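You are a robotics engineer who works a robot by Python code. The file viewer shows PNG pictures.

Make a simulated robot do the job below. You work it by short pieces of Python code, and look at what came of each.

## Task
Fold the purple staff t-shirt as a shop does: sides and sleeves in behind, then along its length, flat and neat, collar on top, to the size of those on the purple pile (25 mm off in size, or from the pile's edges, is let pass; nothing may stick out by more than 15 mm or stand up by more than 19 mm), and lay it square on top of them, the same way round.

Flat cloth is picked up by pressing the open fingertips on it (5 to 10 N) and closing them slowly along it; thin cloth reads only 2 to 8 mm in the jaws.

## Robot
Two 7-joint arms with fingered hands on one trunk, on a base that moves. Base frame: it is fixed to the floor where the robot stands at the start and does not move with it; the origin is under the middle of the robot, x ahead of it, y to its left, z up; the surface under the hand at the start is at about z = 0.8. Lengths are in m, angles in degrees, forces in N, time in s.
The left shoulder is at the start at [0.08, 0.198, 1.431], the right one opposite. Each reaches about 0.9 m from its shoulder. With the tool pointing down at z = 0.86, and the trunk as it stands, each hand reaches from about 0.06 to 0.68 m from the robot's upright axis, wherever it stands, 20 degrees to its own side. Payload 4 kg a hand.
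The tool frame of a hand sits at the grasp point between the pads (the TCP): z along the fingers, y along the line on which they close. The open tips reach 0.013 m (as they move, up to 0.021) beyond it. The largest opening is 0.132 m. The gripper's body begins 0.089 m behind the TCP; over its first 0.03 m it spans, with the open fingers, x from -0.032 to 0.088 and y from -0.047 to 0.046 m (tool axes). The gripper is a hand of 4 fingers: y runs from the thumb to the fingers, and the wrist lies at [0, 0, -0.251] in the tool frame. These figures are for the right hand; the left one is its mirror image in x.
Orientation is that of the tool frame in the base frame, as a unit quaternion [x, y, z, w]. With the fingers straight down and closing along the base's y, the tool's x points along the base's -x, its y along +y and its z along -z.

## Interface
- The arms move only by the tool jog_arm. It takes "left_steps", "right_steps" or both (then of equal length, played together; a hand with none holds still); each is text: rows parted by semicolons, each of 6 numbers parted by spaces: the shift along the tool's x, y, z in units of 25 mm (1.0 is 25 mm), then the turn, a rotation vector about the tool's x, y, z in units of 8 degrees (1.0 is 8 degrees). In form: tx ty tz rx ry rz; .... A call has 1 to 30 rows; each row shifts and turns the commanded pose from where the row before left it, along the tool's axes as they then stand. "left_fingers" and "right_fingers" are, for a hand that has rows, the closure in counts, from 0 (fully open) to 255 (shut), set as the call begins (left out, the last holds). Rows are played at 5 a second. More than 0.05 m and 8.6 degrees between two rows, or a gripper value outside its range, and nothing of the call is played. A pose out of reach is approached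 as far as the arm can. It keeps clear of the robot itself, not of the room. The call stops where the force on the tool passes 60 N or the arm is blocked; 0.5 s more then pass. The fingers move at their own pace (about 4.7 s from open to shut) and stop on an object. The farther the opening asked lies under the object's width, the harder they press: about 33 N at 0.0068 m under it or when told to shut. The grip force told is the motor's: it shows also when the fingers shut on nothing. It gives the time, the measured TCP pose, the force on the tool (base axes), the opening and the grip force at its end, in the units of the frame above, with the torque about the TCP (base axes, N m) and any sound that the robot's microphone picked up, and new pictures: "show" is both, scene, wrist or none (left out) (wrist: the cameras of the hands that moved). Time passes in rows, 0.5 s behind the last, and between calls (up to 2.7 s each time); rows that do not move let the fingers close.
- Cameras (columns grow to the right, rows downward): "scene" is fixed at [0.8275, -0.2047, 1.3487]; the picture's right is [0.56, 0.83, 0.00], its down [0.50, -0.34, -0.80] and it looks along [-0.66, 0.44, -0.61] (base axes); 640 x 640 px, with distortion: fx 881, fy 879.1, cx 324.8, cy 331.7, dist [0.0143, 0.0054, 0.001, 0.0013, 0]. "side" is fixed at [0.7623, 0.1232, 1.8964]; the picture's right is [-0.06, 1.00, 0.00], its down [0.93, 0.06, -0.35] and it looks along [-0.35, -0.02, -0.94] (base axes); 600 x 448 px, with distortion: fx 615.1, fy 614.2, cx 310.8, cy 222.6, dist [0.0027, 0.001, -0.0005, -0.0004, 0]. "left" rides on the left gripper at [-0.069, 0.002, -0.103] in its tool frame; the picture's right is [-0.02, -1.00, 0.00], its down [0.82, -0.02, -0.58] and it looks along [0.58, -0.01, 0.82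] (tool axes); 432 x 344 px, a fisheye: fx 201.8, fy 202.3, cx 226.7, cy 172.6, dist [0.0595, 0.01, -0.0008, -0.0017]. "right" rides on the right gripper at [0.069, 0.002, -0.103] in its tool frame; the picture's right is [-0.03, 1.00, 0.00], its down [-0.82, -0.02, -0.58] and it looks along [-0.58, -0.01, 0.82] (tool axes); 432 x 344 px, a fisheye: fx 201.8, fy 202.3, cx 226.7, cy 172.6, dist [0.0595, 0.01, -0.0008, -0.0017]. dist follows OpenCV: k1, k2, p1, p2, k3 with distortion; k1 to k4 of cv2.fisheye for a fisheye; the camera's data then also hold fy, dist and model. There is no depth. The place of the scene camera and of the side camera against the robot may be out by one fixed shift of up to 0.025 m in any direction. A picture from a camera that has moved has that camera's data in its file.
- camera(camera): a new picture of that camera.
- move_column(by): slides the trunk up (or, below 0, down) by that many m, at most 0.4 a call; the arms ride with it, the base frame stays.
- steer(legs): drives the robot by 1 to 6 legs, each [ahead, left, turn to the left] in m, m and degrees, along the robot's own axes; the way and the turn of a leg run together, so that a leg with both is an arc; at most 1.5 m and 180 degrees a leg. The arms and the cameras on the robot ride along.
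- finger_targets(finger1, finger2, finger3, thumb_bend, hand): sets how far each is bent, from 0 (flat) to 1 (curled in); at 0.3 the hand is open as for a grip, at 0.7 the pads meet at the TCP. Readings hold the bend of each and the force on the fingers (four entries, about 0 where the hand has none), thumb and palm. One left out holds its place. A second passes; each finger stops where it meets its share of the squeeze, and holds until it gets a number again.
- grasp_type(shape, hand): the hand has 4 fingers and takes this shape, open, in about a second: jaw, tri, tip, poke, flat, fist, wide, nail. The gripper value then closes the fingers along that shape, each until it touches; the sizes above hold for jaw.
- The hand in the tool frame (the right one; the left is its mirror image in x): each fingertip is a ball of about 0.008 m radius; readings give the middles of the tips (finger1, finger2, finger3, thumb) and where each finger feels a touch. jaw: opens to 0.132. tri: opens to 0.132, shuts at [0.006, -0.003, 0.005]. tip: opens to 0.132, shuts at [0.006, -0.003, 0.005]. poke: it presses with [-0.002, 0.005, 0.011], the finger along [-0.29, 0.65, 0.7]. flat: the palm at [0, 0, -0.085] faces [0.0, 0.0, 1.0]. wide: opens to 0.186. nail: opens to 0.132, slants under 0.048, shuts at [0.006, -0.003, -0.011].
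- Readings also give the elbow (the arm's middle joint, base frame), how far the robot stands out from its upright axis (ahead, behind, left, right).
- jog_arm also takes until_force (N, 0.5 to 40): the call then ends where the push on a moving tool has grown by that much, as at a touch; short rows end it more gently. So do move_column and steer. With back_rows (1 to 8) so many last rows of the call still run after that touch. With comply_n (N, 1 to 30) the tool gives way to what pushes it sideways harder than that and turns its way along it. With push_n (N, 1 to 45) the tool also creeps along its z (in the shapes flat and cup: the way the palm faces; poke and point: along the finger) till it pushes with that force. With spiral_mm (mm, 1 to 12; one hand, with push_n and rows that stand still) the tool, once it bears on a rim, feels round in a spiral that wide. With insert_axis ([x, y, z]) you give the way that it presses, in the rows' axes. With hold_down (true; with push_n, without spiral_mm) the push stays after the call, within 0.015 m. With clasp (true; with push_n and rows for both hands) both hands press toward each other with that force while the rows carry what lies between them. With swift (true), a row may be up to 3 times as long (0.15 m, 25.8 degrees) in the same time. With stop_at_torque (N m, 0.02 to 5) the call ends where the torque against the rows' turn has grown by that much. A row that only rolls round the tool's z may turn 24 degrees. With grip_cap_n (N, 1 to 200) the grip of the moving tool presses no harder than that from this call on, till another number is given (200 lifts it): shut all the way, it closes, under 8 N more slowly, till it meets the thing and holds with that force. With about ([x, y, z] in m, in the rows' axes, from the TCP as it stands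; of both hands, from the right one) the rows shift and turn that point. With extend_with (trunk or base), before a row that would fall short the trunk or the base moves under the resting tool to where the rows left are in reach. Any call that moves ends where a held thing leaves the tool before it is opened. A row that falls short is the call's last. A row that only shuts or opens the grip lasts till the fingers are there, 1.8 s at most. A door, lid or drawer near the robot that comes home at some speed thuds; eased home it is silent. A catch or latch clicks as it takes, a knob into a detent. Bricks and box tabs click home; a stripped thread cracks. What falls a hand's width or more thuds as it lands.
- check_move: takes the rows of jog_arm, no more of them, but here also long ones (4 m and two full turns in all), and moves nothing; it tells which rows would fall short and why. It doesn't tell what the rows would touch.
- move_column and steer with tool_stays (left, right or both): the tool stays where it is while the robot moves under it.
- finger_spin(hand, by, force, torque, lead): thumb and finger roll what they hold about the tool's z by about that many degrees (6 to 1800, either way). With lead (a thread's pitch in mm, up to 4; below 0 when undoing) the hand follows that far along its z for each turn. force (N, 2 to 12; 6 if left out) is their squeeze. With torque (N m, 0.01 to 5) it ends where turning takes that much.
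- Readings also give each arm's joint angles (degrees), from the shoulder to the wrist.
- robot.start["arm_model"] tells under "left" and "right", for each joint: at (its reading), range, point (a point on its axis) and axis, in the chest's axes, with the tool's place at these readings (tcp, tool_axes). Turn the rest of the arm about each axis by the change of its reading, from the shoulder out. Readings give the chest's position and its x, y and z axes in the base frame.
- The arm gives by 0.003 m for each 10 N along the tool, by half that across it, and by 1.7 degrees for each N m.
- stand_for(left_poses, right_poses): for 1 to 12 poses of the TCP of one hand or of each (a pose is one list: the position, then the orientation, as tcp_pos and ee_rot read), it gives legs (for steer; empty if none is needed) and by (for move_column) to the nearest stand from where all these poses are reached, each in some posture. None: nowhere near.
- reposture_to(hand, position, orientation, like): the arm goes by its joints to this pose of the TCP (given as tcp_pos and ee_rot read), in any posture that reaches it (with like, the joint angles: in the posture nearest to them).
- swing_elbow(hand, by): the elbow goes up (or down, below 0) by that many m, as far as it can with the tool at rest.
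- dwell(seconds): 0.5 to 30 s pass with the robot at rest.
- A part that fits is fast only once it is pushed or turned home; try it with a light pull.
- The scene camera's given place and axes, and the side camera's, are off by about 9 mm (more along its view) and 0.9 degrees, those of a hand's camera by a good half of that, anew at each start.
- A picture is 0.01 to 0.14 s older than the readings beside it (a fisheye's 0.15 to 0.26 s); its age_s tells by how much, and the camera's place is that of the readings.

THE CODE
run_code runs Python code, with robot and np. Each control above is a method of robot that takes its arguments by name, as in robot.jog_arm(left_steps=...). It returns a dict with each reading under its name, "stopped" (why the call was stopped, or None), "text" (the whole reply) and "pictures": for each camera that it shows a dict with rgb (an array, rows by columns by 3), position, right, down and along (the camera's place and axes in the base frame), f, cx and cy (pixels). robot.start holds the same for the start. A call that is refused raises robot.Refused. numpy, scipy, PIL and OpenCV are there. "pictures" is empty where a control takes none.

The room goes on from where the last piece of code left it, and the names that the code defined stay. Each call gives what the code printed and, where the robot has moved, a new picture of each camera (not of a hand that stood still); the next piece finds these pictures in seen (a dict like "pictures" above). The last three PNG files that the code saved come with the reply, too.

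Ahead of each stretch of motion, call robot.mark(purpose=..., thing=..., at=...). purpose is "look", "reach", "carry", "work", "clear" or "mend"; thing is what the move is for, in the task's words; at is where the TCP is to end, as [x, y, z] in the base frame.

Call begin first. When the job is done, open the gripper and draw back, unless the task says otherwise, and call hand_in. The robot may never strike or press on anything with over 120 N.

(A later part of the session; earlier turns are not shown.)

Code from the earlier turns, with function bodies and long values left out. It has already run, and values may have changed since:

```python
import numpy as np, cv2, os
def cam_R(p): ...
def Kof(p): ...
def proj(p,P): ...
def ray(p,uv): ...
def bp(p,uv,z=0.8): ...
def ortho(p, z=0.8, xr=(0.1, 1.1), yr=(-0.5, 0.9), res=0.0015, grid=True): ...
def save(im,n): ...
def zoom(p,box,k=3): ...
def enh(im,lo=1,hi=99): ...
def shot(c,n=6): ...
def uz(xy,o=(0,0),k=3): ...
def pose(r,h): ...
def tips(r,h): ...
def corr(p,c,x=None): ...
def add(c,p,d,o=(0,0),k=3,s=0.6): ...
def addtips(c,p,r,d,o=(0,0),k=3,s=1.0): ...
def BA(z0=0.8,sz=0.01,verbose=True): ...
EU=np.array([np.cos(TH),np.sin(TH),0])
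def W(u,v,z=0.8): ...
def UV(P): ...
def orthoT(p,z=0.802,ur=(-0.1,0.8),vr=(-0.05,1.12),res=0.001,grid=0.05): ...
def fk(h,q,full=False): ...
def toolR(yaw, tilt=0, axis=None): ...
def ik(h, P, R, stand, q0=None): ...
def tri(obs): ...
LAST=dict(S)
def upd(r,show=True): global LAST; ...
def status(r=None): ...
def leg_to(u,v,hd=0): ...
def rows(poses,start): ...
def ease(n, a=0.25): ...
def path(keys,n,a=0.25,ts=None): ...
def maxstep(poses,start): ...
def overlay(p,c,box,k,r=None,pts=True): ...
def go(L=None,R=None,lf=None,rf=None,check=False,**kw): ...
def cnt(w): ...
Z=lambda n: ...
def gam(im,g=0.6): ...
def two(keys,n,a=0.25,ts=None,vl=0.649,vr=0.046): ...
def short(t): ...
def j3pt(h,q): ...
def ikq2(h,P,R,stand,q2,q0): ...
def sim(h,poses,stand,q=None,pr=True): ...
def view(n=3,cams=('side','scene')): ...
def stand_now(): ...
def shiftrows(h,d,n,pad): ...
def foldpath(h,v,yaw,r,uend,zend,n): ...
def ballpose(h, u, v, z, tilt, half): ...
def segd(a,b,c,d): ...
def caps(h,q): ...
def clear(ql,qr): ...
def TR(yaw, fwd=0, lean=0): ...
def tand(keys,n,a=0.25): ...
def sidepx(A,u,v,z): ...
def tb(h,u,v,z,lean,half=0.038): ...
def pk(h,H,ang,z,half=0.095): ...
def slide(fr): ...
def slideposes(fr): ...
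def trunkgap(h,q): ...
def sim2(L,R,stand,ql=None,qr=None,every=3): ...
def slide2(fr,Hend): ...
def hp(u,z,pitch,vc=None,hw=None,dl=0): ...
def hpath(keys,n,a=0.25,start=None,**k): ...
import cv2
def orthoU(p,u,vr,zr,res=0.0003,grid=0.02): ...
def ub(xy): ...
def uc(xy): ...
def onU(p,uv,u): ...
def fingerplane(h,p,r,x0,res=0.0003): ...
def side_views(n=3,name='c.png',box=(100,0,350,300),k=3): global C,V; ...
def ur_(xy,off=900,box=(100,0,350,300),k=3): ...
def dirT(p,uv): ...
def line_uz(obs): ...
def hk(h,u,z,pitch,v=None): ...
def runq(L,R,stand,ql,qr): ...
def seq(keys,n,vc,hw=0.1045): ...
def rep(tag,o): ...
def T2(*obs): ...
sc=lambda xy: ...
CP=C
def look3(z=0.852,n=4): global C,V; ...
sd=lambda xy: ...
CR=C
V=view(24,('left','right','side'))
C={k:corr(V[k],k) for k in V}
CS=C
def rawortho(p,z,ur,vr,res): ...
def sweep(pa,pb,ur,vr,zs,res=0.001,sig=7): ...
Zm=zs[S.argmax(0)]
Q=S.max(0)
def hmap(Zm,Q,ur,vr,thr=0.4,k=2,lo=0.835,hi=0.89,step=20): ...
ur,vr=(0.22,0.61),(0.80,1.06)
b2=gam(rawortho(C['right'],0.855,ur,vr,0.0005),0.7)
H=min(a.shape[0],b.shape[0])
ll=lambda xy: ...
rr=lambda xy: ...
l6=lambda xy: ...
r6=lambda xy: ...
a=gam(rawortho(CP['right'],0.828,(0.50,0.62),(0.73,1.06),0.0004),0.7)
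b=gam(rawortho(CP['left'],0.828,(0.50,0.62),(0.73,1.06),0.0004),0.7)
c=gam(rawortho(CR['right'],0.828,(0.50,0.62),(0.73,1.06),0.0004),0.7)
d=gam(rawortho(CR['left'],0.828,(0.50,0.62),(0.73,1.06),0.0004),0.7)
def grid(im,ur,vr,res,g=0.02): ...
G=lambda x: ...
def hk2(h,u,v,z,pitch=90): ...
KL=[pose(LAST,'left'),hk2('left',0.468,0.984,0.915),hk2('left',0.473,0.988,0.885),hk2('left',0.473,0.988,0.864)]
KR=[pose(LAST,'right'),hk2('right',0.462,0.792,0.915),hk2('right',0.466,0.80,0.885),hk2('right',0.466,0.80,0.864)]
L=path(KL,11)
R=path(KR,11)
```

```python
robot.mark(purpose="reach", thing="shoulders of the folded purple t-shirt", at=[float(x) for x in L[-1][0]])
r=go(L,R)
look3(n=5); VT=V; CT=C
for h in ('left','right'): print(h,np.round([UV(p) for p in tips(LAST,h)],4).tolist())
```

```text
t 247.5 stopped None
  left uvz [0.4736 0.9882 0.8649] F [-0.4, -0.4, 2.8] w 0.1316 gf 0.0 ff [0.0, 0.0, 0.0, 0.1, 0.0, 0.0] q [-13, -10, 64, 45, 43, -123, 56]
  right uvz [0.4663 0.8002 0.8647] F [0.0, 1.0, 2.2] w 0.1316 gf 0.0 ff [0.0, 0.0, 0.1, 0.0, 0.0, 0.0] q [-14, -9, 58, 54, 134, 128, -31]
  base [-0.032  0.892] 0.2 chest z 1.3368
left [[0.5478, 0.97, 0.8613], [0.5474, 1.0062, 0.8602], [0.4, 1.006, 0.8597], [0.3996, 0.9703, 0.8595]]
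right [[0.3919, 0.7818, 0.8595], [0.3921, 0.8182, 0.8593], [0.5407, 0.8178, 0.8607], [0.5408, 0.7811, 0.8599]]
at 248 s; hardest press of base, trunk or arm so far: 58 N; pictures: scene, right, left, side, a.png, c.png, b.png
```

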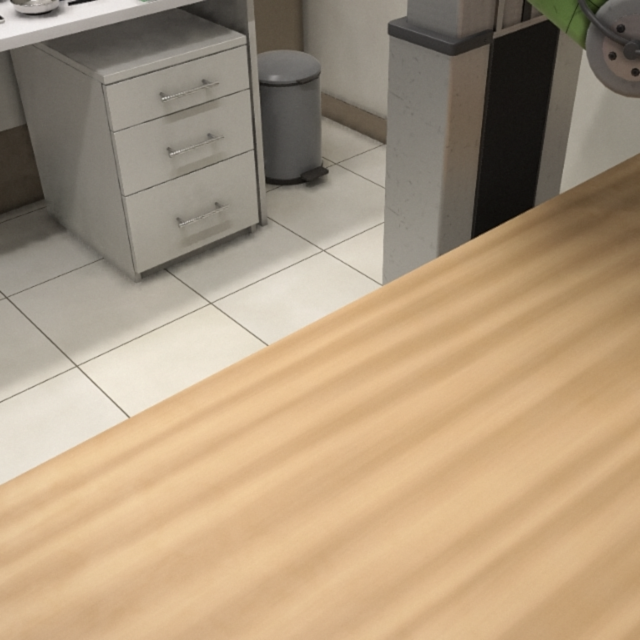

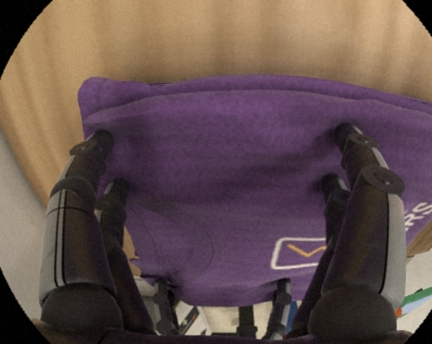

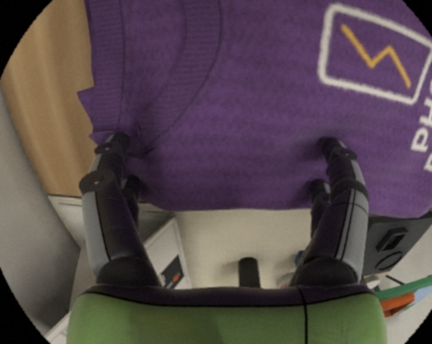

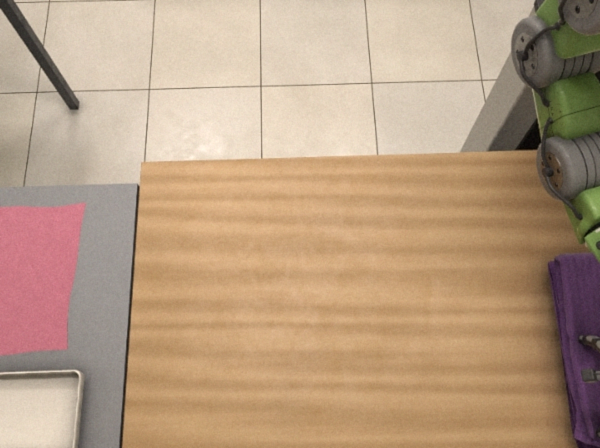

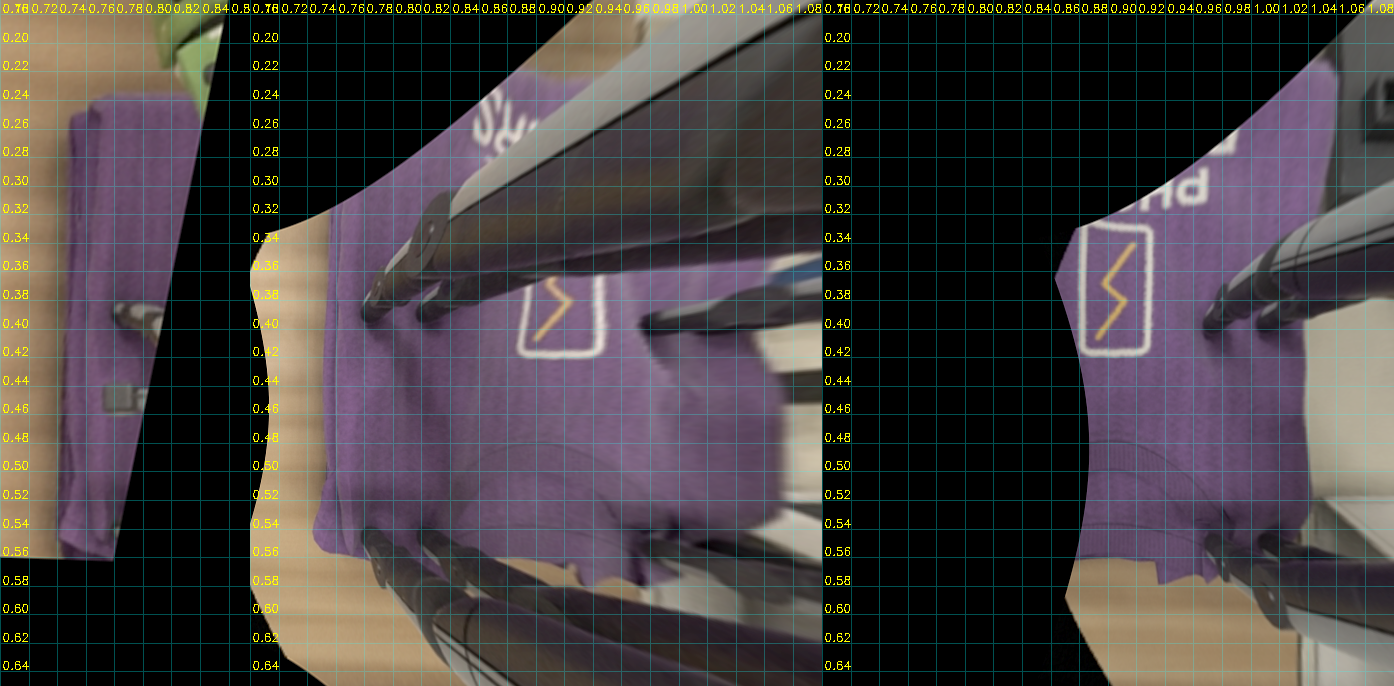

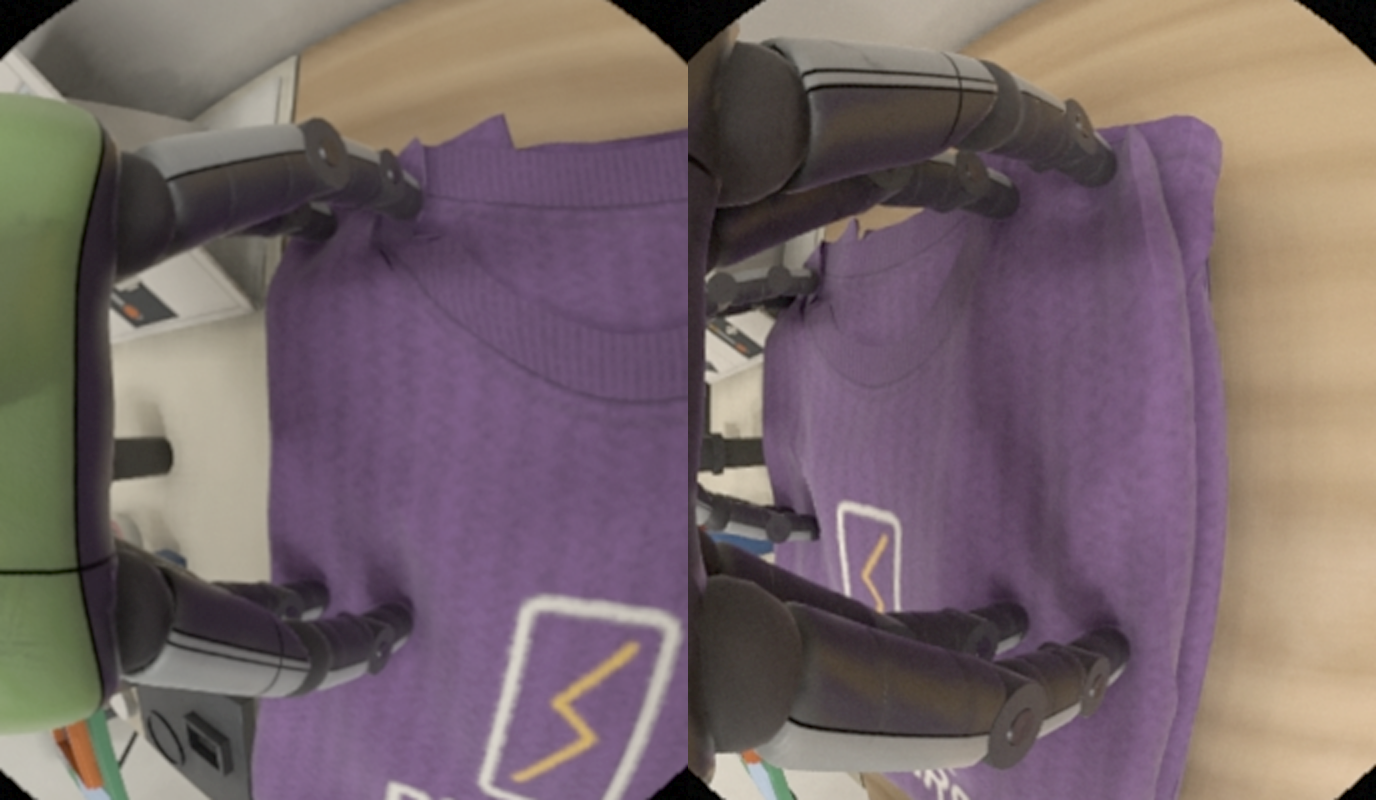

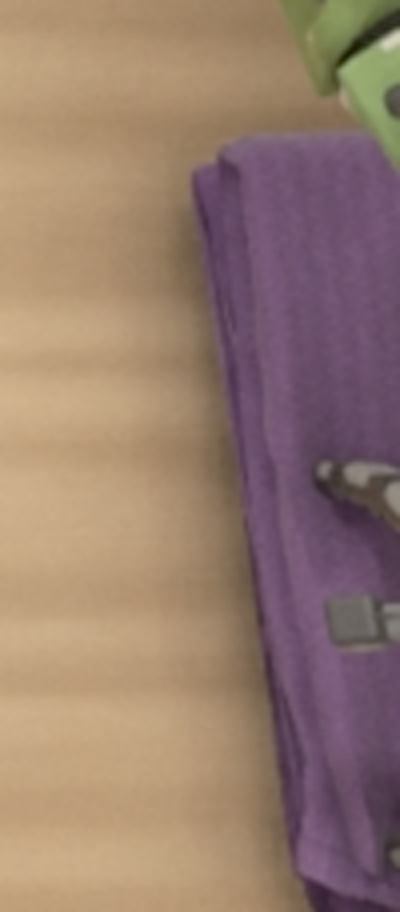

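```python
L=path([pose(LAST,'left'),hk2('left',0.4855,1.002,0.864)],6); R=path([pose(LAST,'right'),hk2('right',0.4765,0.7955,0.864)],6)
robot.mark(purpose="work", thing="smooth the folded purple t-shirt", at=[float(x) for x in L[-1][0]])
r=go(L,R)
look3(n=5); VU=V; CU=C
```

```text
t 249.5 stopped None
  left uvz [0.4858 1.0021 0.8644] F [-1.7, 1.7, -2.5] w 0.1316 gf 0.0 ff [0.0, 0.0, 0.0, 0.0, 0.1, 0.1] q [-11, -7, 62, 43, 42, -123, 54]
  right uvz [0.4769 0.7955 0.8637] F [-2.3, 1.5, 2.3] w 0.1316 gf 0.0 ff [0.1, 0.1, 0.0, 0.1, 0.0, 0.0] q [-13, -6, 56, 52, 135, 127, -32]
  base [-0.032  0.892] 0.2 chest z 1.3367
at 250 s; hardest press of base, trunk or arm so far: 58 N; pictures: scene, right, left, side, a.png, c.png, b.png
```

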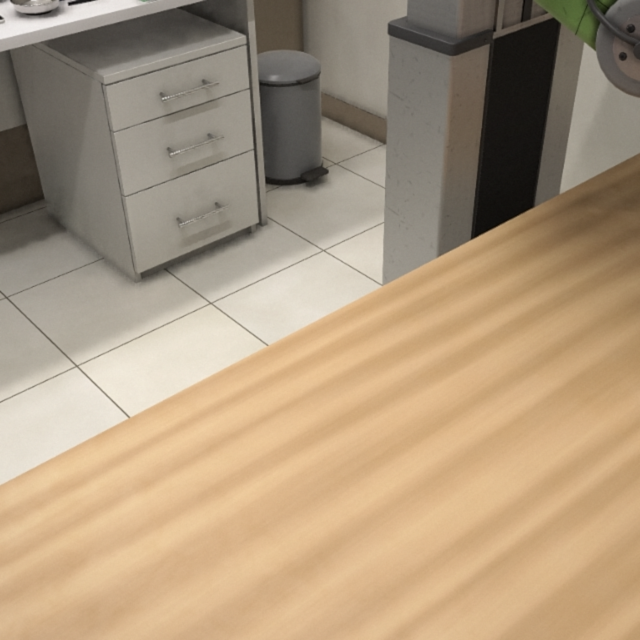

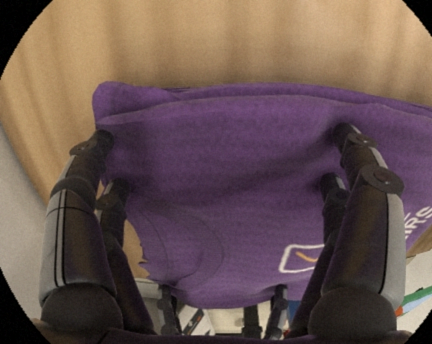

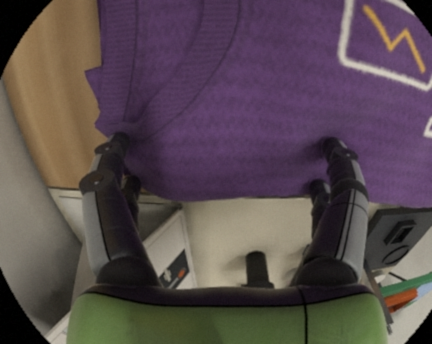

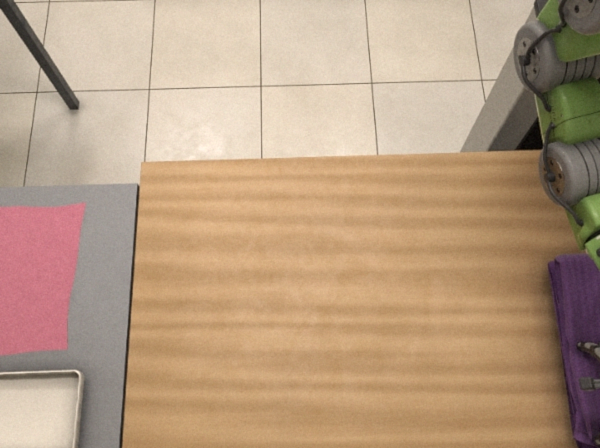

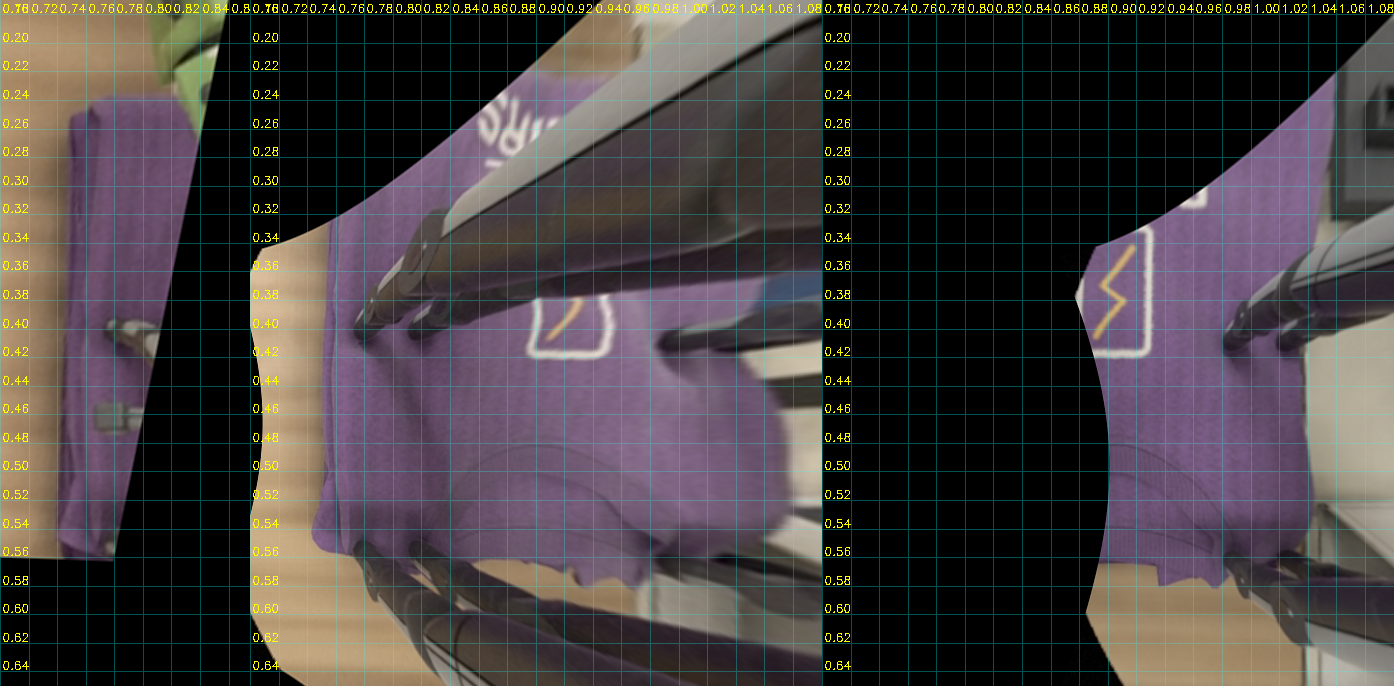

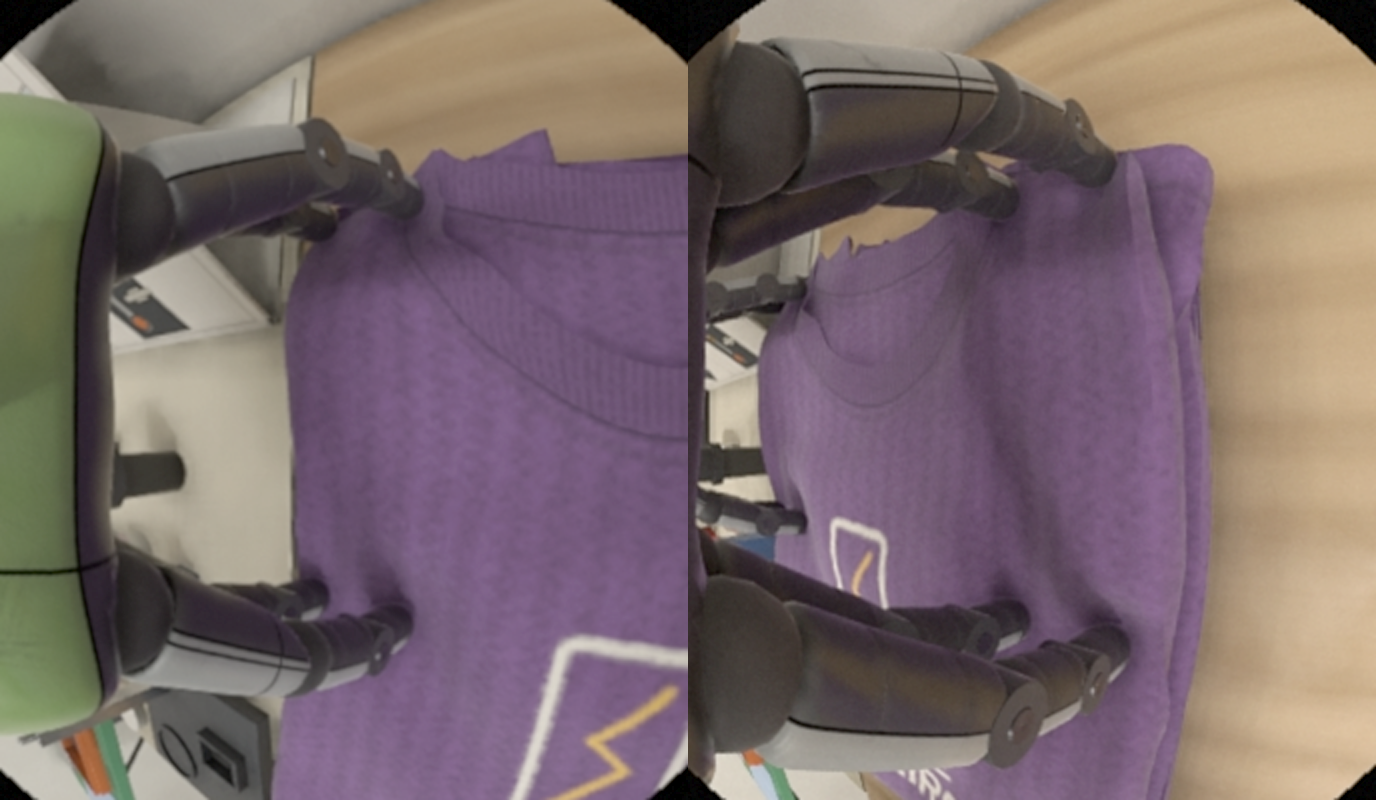

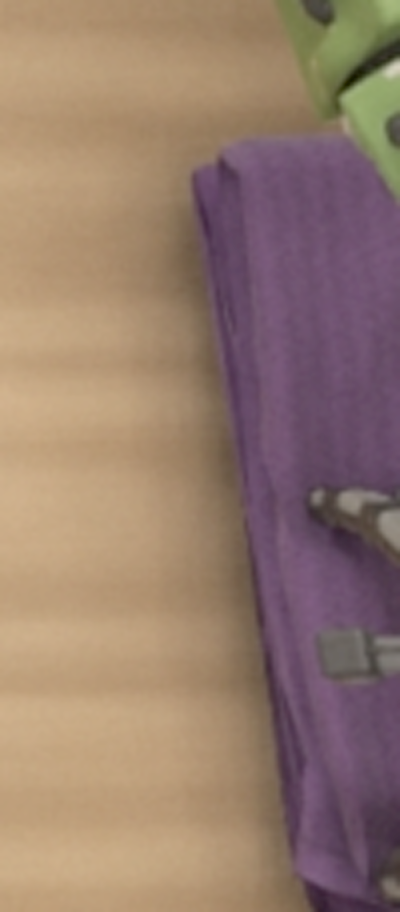

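```python
def hk3(h,u,v,z,pitch=90,lean=0,yaw=None):
    if yaw is None: yaw=-90 if h=='left' else 90
    return (np.array(W(u,v,z)), TR(yaw,pitch-90,lean))
print((hk3('left',0,0,0,80)[1].inv()*hp(0,0,80)[0][1]).magnitude())
KL=[pose(LAST,'left'),hk3('left',0.486,1.003,0.895),hk3('left',0.475,1.025,0.935,88,12),hk3('left',0.465,1.055,0.965,86,27)]
KR=[pose(LAST,'right'),hk3('right',0.477,0.7955,0.895),hk3('right',0.47,0.785,0.935,88),hk3('right',0.465,0.775,0.965,86)]
L=path(KL,12); R=path(KR,12)
sim2(L,R,stand_now(),every=3); t=go(L,R,check=True); print(short(t))
```

```text
0.0
   0 [-12, -6, 62, 43, 43, -123, 54] 0 [-13, -6, 56, 51, 135, 128, -32] 0 (0.066, 'cam', 'wrist') (0.085, 0.086)
   3 [-11, -8, 68, 43, 47, -128, 57] 0 [-13, -7, 61, 51, 131, 133, -36] 0 (0.07, 'cam', 'wrist') (0.081, 0.084)
   6 [-3, -15, 76, 46, 59, -132, 54] 0 [-12, -11, 68, 52, 127, 138, -40] 0 (0.114, 'cam', 'wrist') (0.064, 0.076)
   9 [7, -20, 81, 46, 74, -134, 50] 0 [-11, -16, 75, 54, 124, 142, -44] 0 (0.172, 'cam', 'wrist') (0.051, 0.067)
   11 [11, -20, 82, 45, 79, -135, 49] 0 [-11, -17, 77, 54, 123, 143, -45] 0 (0.193, 'cam', 'wrist') (0.05, 0.064)
   worst arms 0.066 trunk 0.05
every row is in reach
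at 250 s; hardest press of base, trunk or arm so far: 58 N; pictures: scene, side
```

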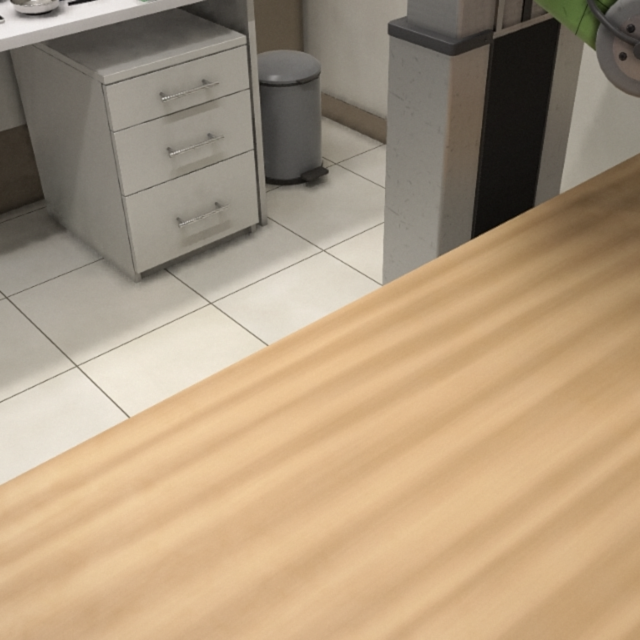

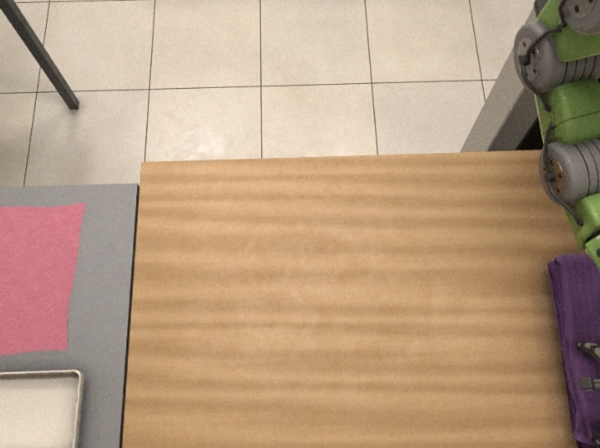

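```python
KL=[pose(LAST,'left'),hk3('left',0.486,1.003,0.895),hk3('left',0.478,1.033,0.935,88,13),hk3('left',0.472,1.075,0.962,86,28)]
L=path(KL,12)
sim2(L,R,stand_now(),every=11)
t=go(L,R,check=True); print(short(t))
if 'every row is in reach' in t:
    robot.mark(purpose="look", thing="left edge and flatness of the folded purple t-shirt", at=[float(x) for x in L[-1][0]])
    r=go(L,R)
    look3(n=20); VW=V; CW=C
    print({k:np.round(UV(C[k]['position']),4) for k in C})
```

```text
0 [-12, -6, 63, 43, 43, -123, 54] 0 [-13, -6, 56, 51, 135, 128, -32] 0 (0.066, 'cam', 'wrist') (0.085, 0.086)
   11 [14, -17, 80, 42, 80, -136, 46] 0 [-11, -17, 77, 54, 123, 143, -45] 0 (0.215, 'cam', 'wrist') (0.059, 0.064)
   worst arms 0.066 trunk 0.058
every row is in reach
t 252.6 stopped None
  left uvz [0.4721 1.0755 0.9611] F [0.2, 1.8, -0.3] w 0.1316 gf 0.0 ff [0.0, 0.0, 0.1, 0.0, 0.0, 0.0] q [14, -17, 79, 44, 81, -137, 47]
  right uvz [0.4644 0.775  0.9649] F [0.4, 1.4, -0.7] w 0.1318 gf 0.0 ff [0.0, 0.0, 0.1, 0.0, 0.0, 0.1] q [-11, -18, 76, 56, 123, 143, -45]
  base [-0.032  0.892] 0.2 chest z 1.3389
{'side': array([0.5573, 0.3116, 1.9007]), 'left': array([0.4653, 1.0614, 1.0949]), 'right': array([0.4528, 0.7109, 1.0618])}
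at 253 s; hardest press of base, trunk or arm so far: 58 N; pictures: scene, right, left, side, a.png, c.png, b.png
```

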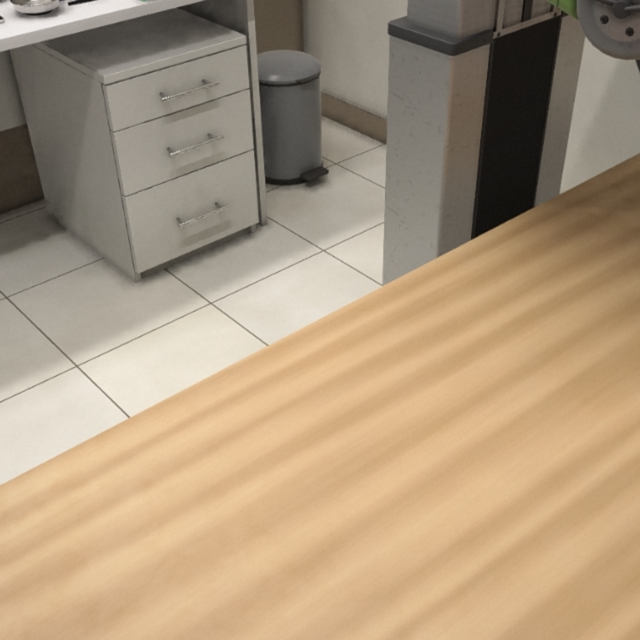

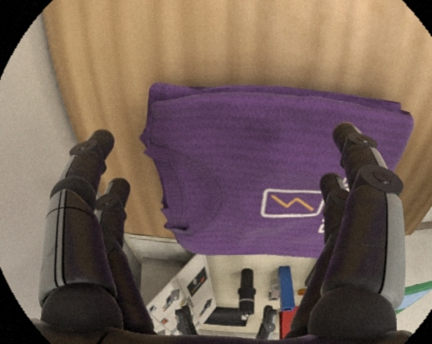

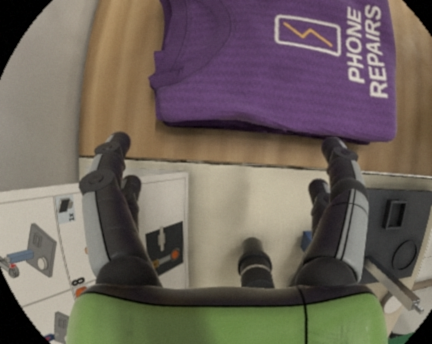

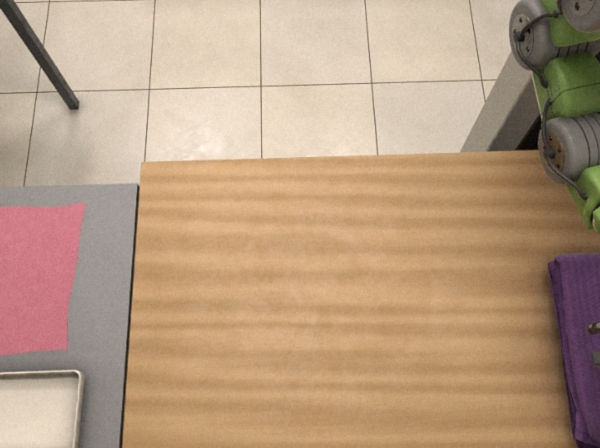

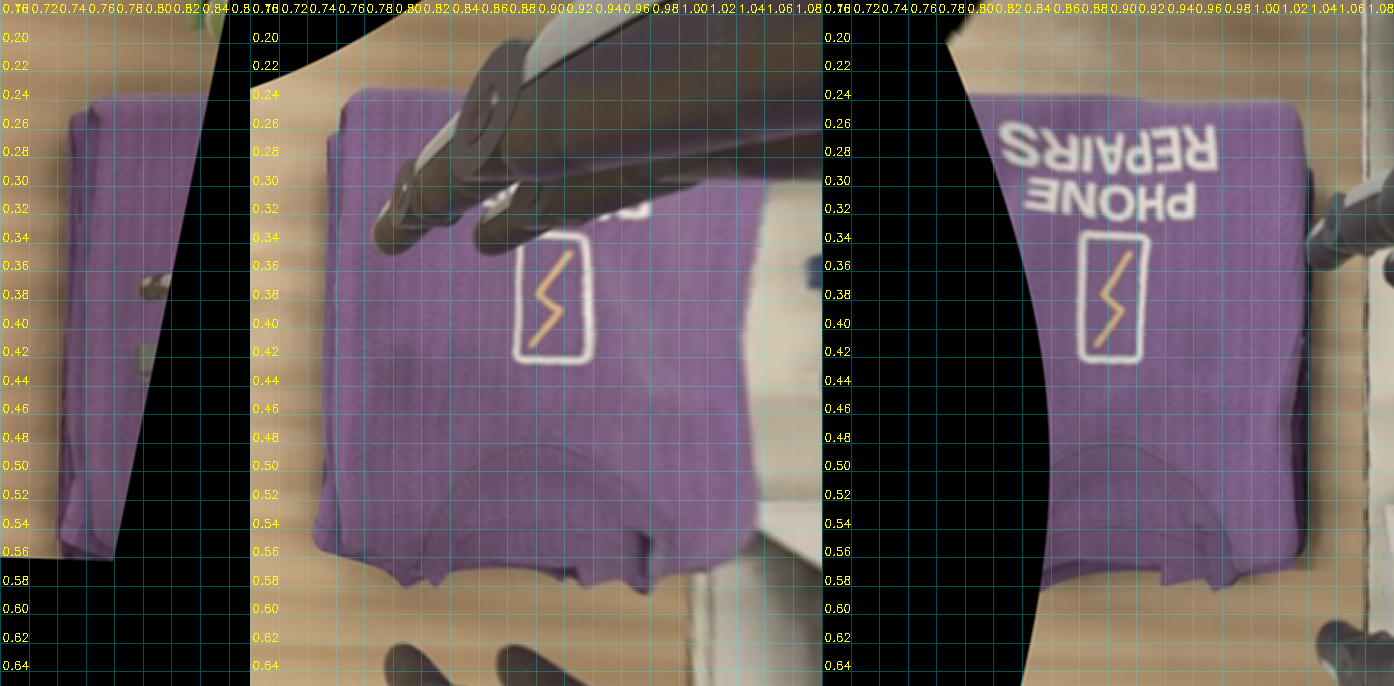

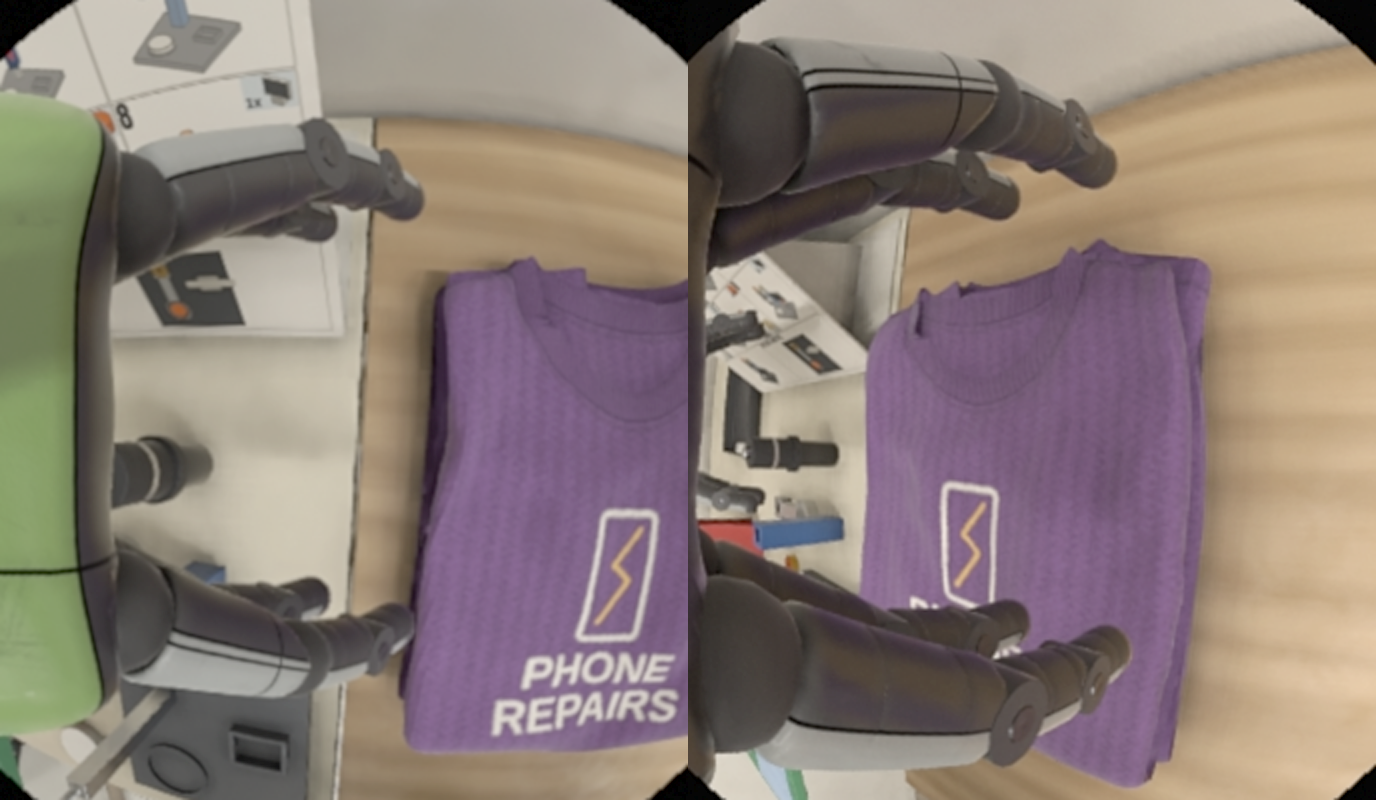

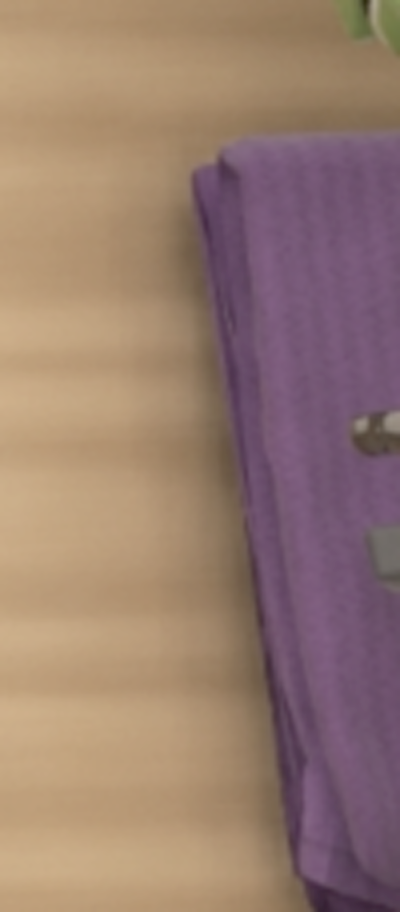

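```python
zs=np.arange(0.838,0.888,0.001)
ur,vr=(0.22,0.61),(0.80,1.06)
S=sweep(CW['left'],CW['right'],ur,vr,zs,sig=8)
Zm=zs[S.argmax(0)]; Q=S.max(0)
a=hmap(Zm,Q,ur,vr); b=grid(gam(rawortho(CW['left'],0.862,ur,vr,0.0005),0.6),ur,vr,0.0005); b2=grid(gam(rawortho(CW['right'],0.862,ur,(0.72,1.06),0.0005),0.6),ur,(0.72,1.06),0.0005)
H=min(a.shape[0],b.shape[0]); save(np.hstack([a[:H],b[:H],b2[:H]]),'a.png')
save(np.rot90(gam(zoom(VW['left'],(135,0,295,150),7),0.5),-1).copy(),'b.png')
save(np.rot90(gam(zoom(VW['right'],(125,70,255,270),7),0.55),-1).copy(),'c.png')
```

```text
at 253 s; hardest press of base, trunk or arm so far: 58 N; pictures: a.png, b.png, c.png
```

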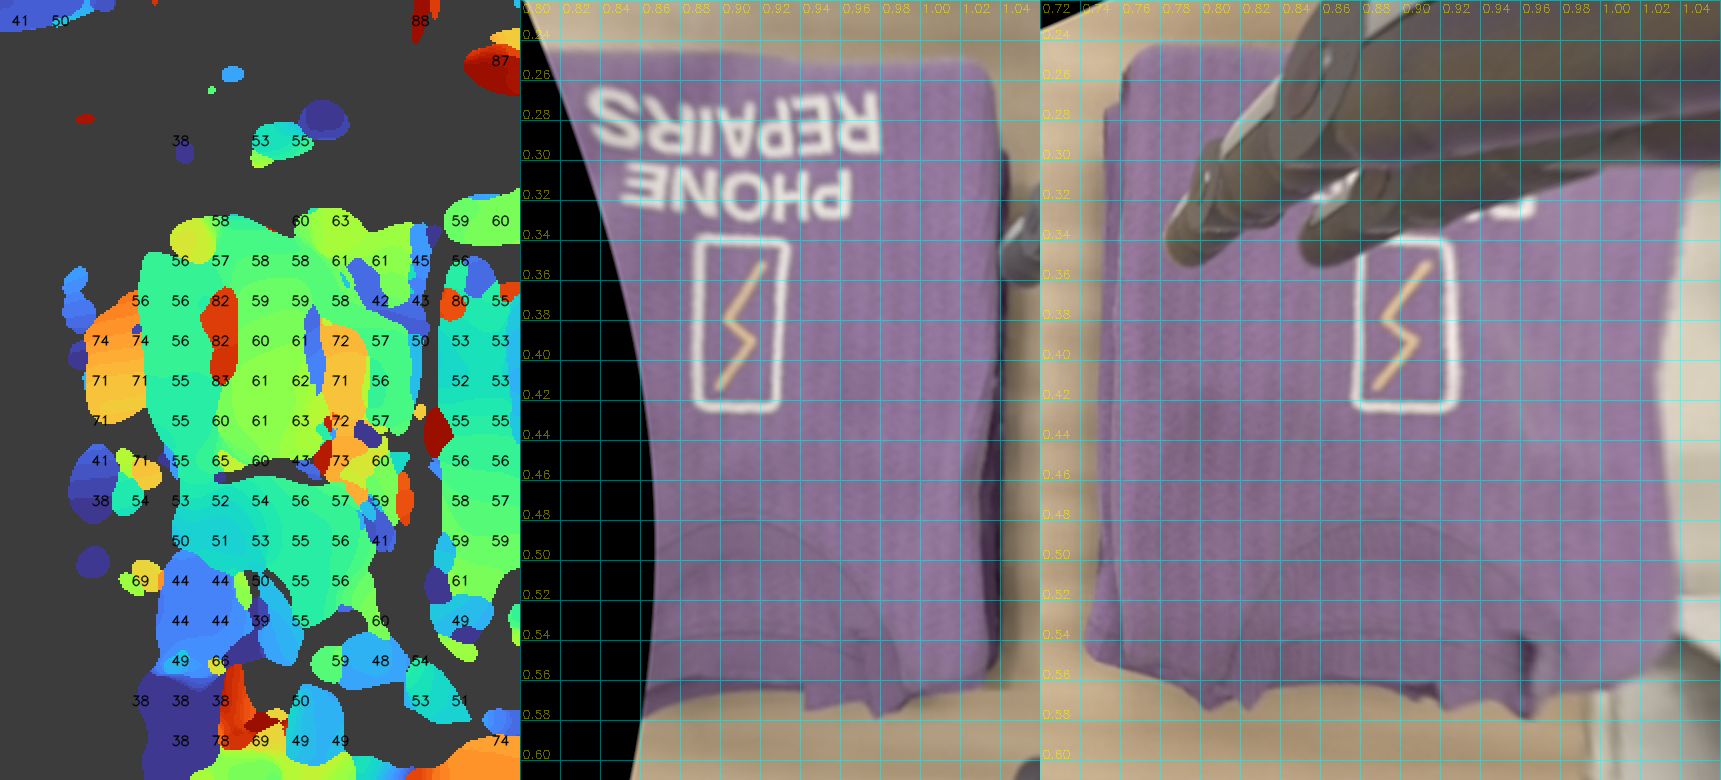

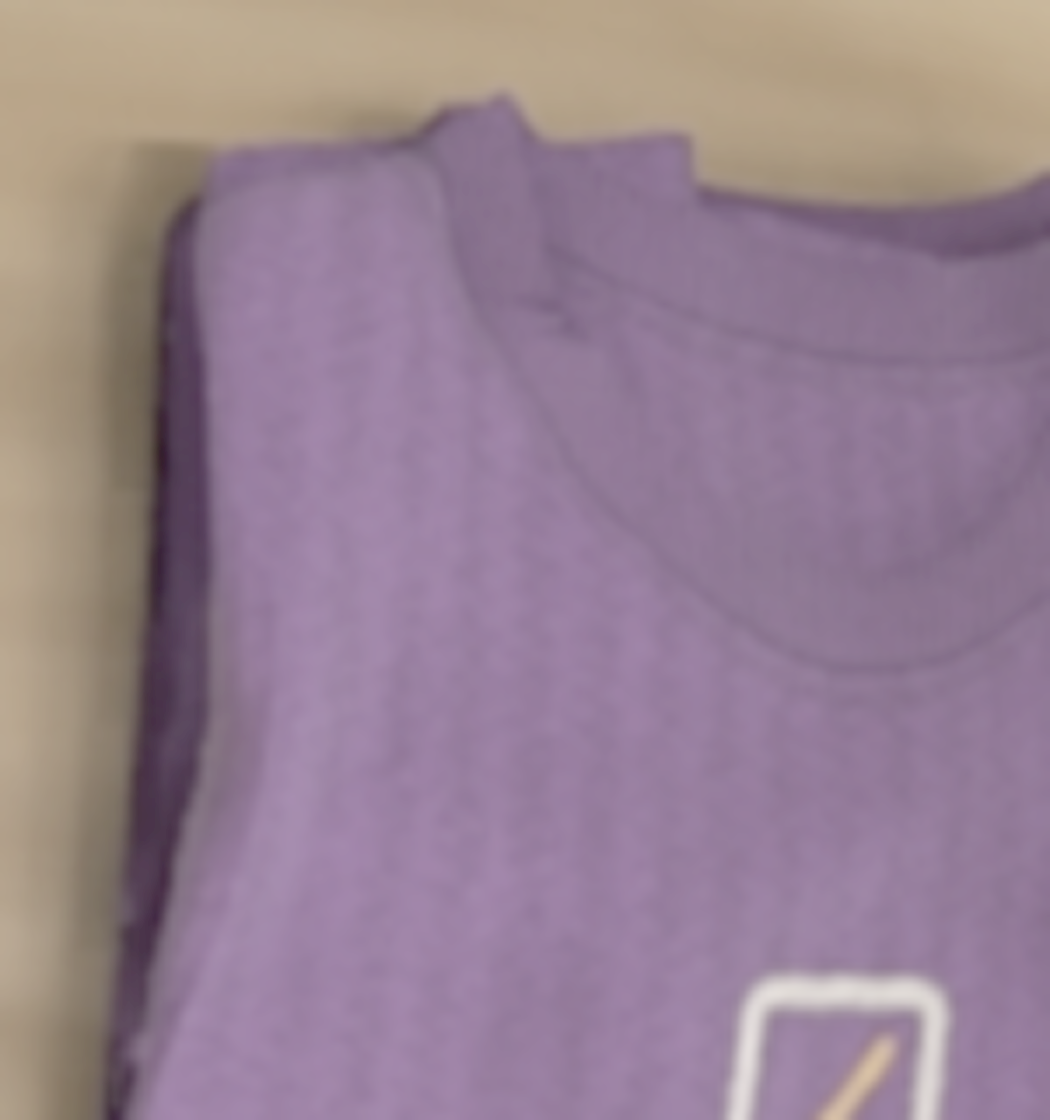

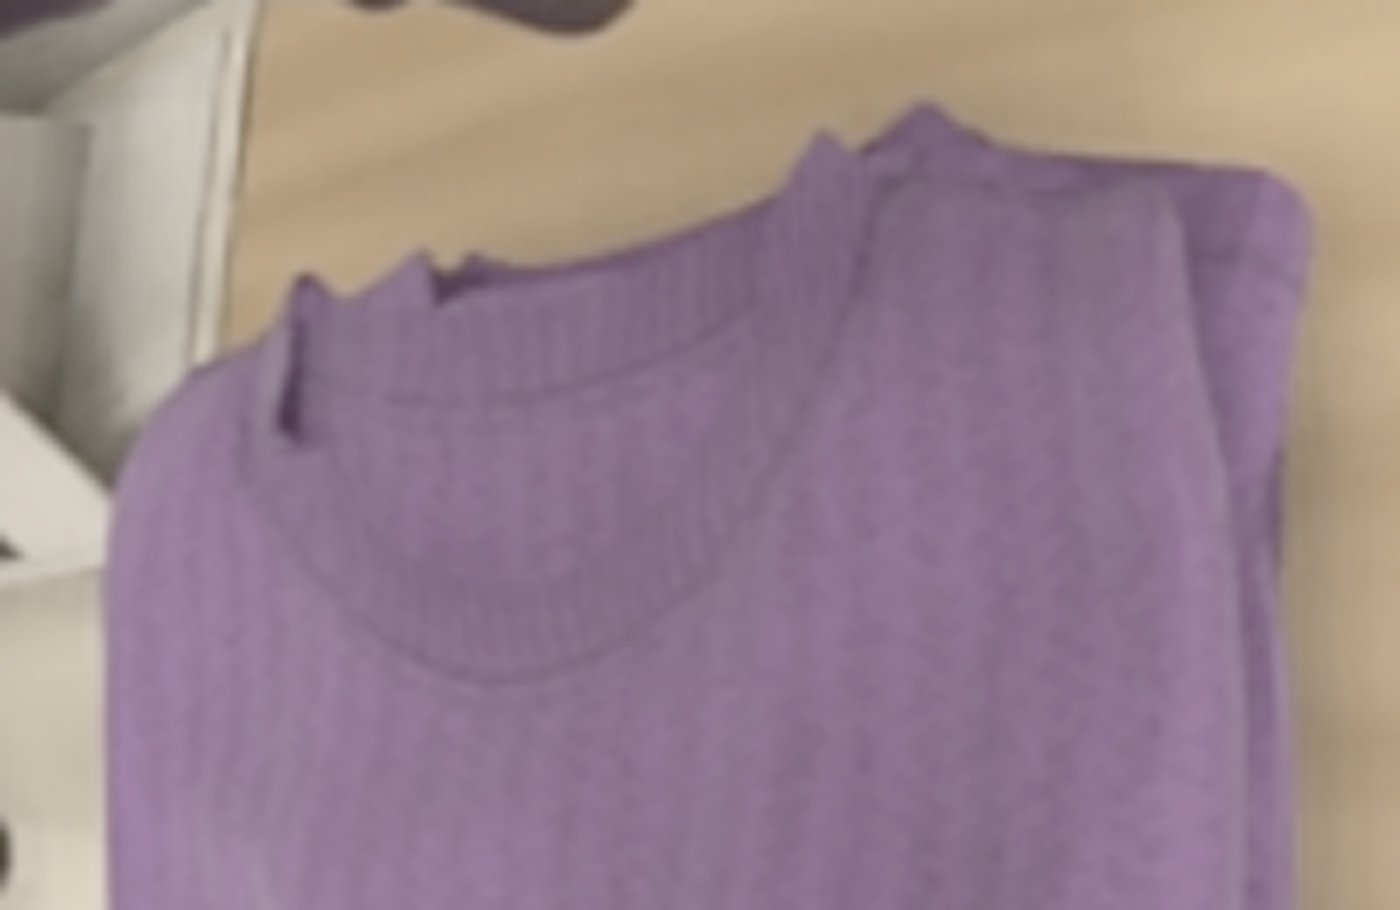

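```python
zs=np.arange(0.845,0.888,0.001)
ur,vr=(0.22,0.46),(0.80,1.06)
def sweep2(pa,pb,ur,vr,zs,dus=(0,0.001,0.002,0.003),sig=7):
    best=None
    for du in dus:
        pb2=dict(pb); pb2['position']=np.array(pb['position'])-du*np.array(EU)
        S=sweep(pa,pb2,ur,vr,zs,sig=sig)
        best=S if best is None else np.maximum(best,S)
    return best
S=sweep2(CS['left'],CW['left'],ur,vr,zs)
Zm=zs[S.argmax(0)]; Q=S.max(0)
a=hmap(Zm,Q,ur,vr,k=3,step=14); b=grid(gam(rawortho(CW['left'],0.865,ur,vr,0.001/3),0.6),ur,vr,0.001/3)
H=min(a.shape[0],b.shape[0]); save(np.hstack([a[:H],b[:H]]),'a.png')
ll=lambda xy: ur_(xy,0,(135,0,295,150),7); rr=lambda xy: ur_(xy,0,(125,70,255,270),7)
for nm,(a,b) in {'collar tip L':((506,93),(308,274)),'flap corner':((690,135),(421,251)),'band kink':((560,305),(283,432)),'front neck low':((870,672),(510,685)),'back neck mid':((950,258),(530,290)),'shoulder seam L':((425,150),(258,350))}.items():
    print(nm,T2((CW['left'],ll(a)),(CW['right'],rr(b))))
save(np.rot90(gam(zoom(VW['left'],(270,0,410,160),7),0.5),-1).copy(),'b.png')
```

```text
collar tip L (array([0.5849, 0.9737, 0.8515]), [[-0.4, -0.1], [0.3, -0.1]])
flap corner (array([0.5816, 0.9355, 0.8496]), [[-0.5, -0.1], [0.4, -0.1]])
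band kink (array([0.5414, 0.9683, 0.8596]), [[-0.4, -0.1], [0.3, -0.0]])
front neck low (array([0.4804, 0.9013, 0.8513]), [[0.1, 0.0], [-0.1, -0.0]])
back neck mid (array([0.5572, 0.8888, 0.8637]), [[-0.0, -0.0], [0.0, -0.0]])
shoulder seam L (array([0.5698, 0.9906, 0.8525]), [[0.7, 0.1], [-0.5, 0.1]])
at 253 s; hardest press of base, trunk or arm so far: 58 N; pictures: a.png, b.png
```

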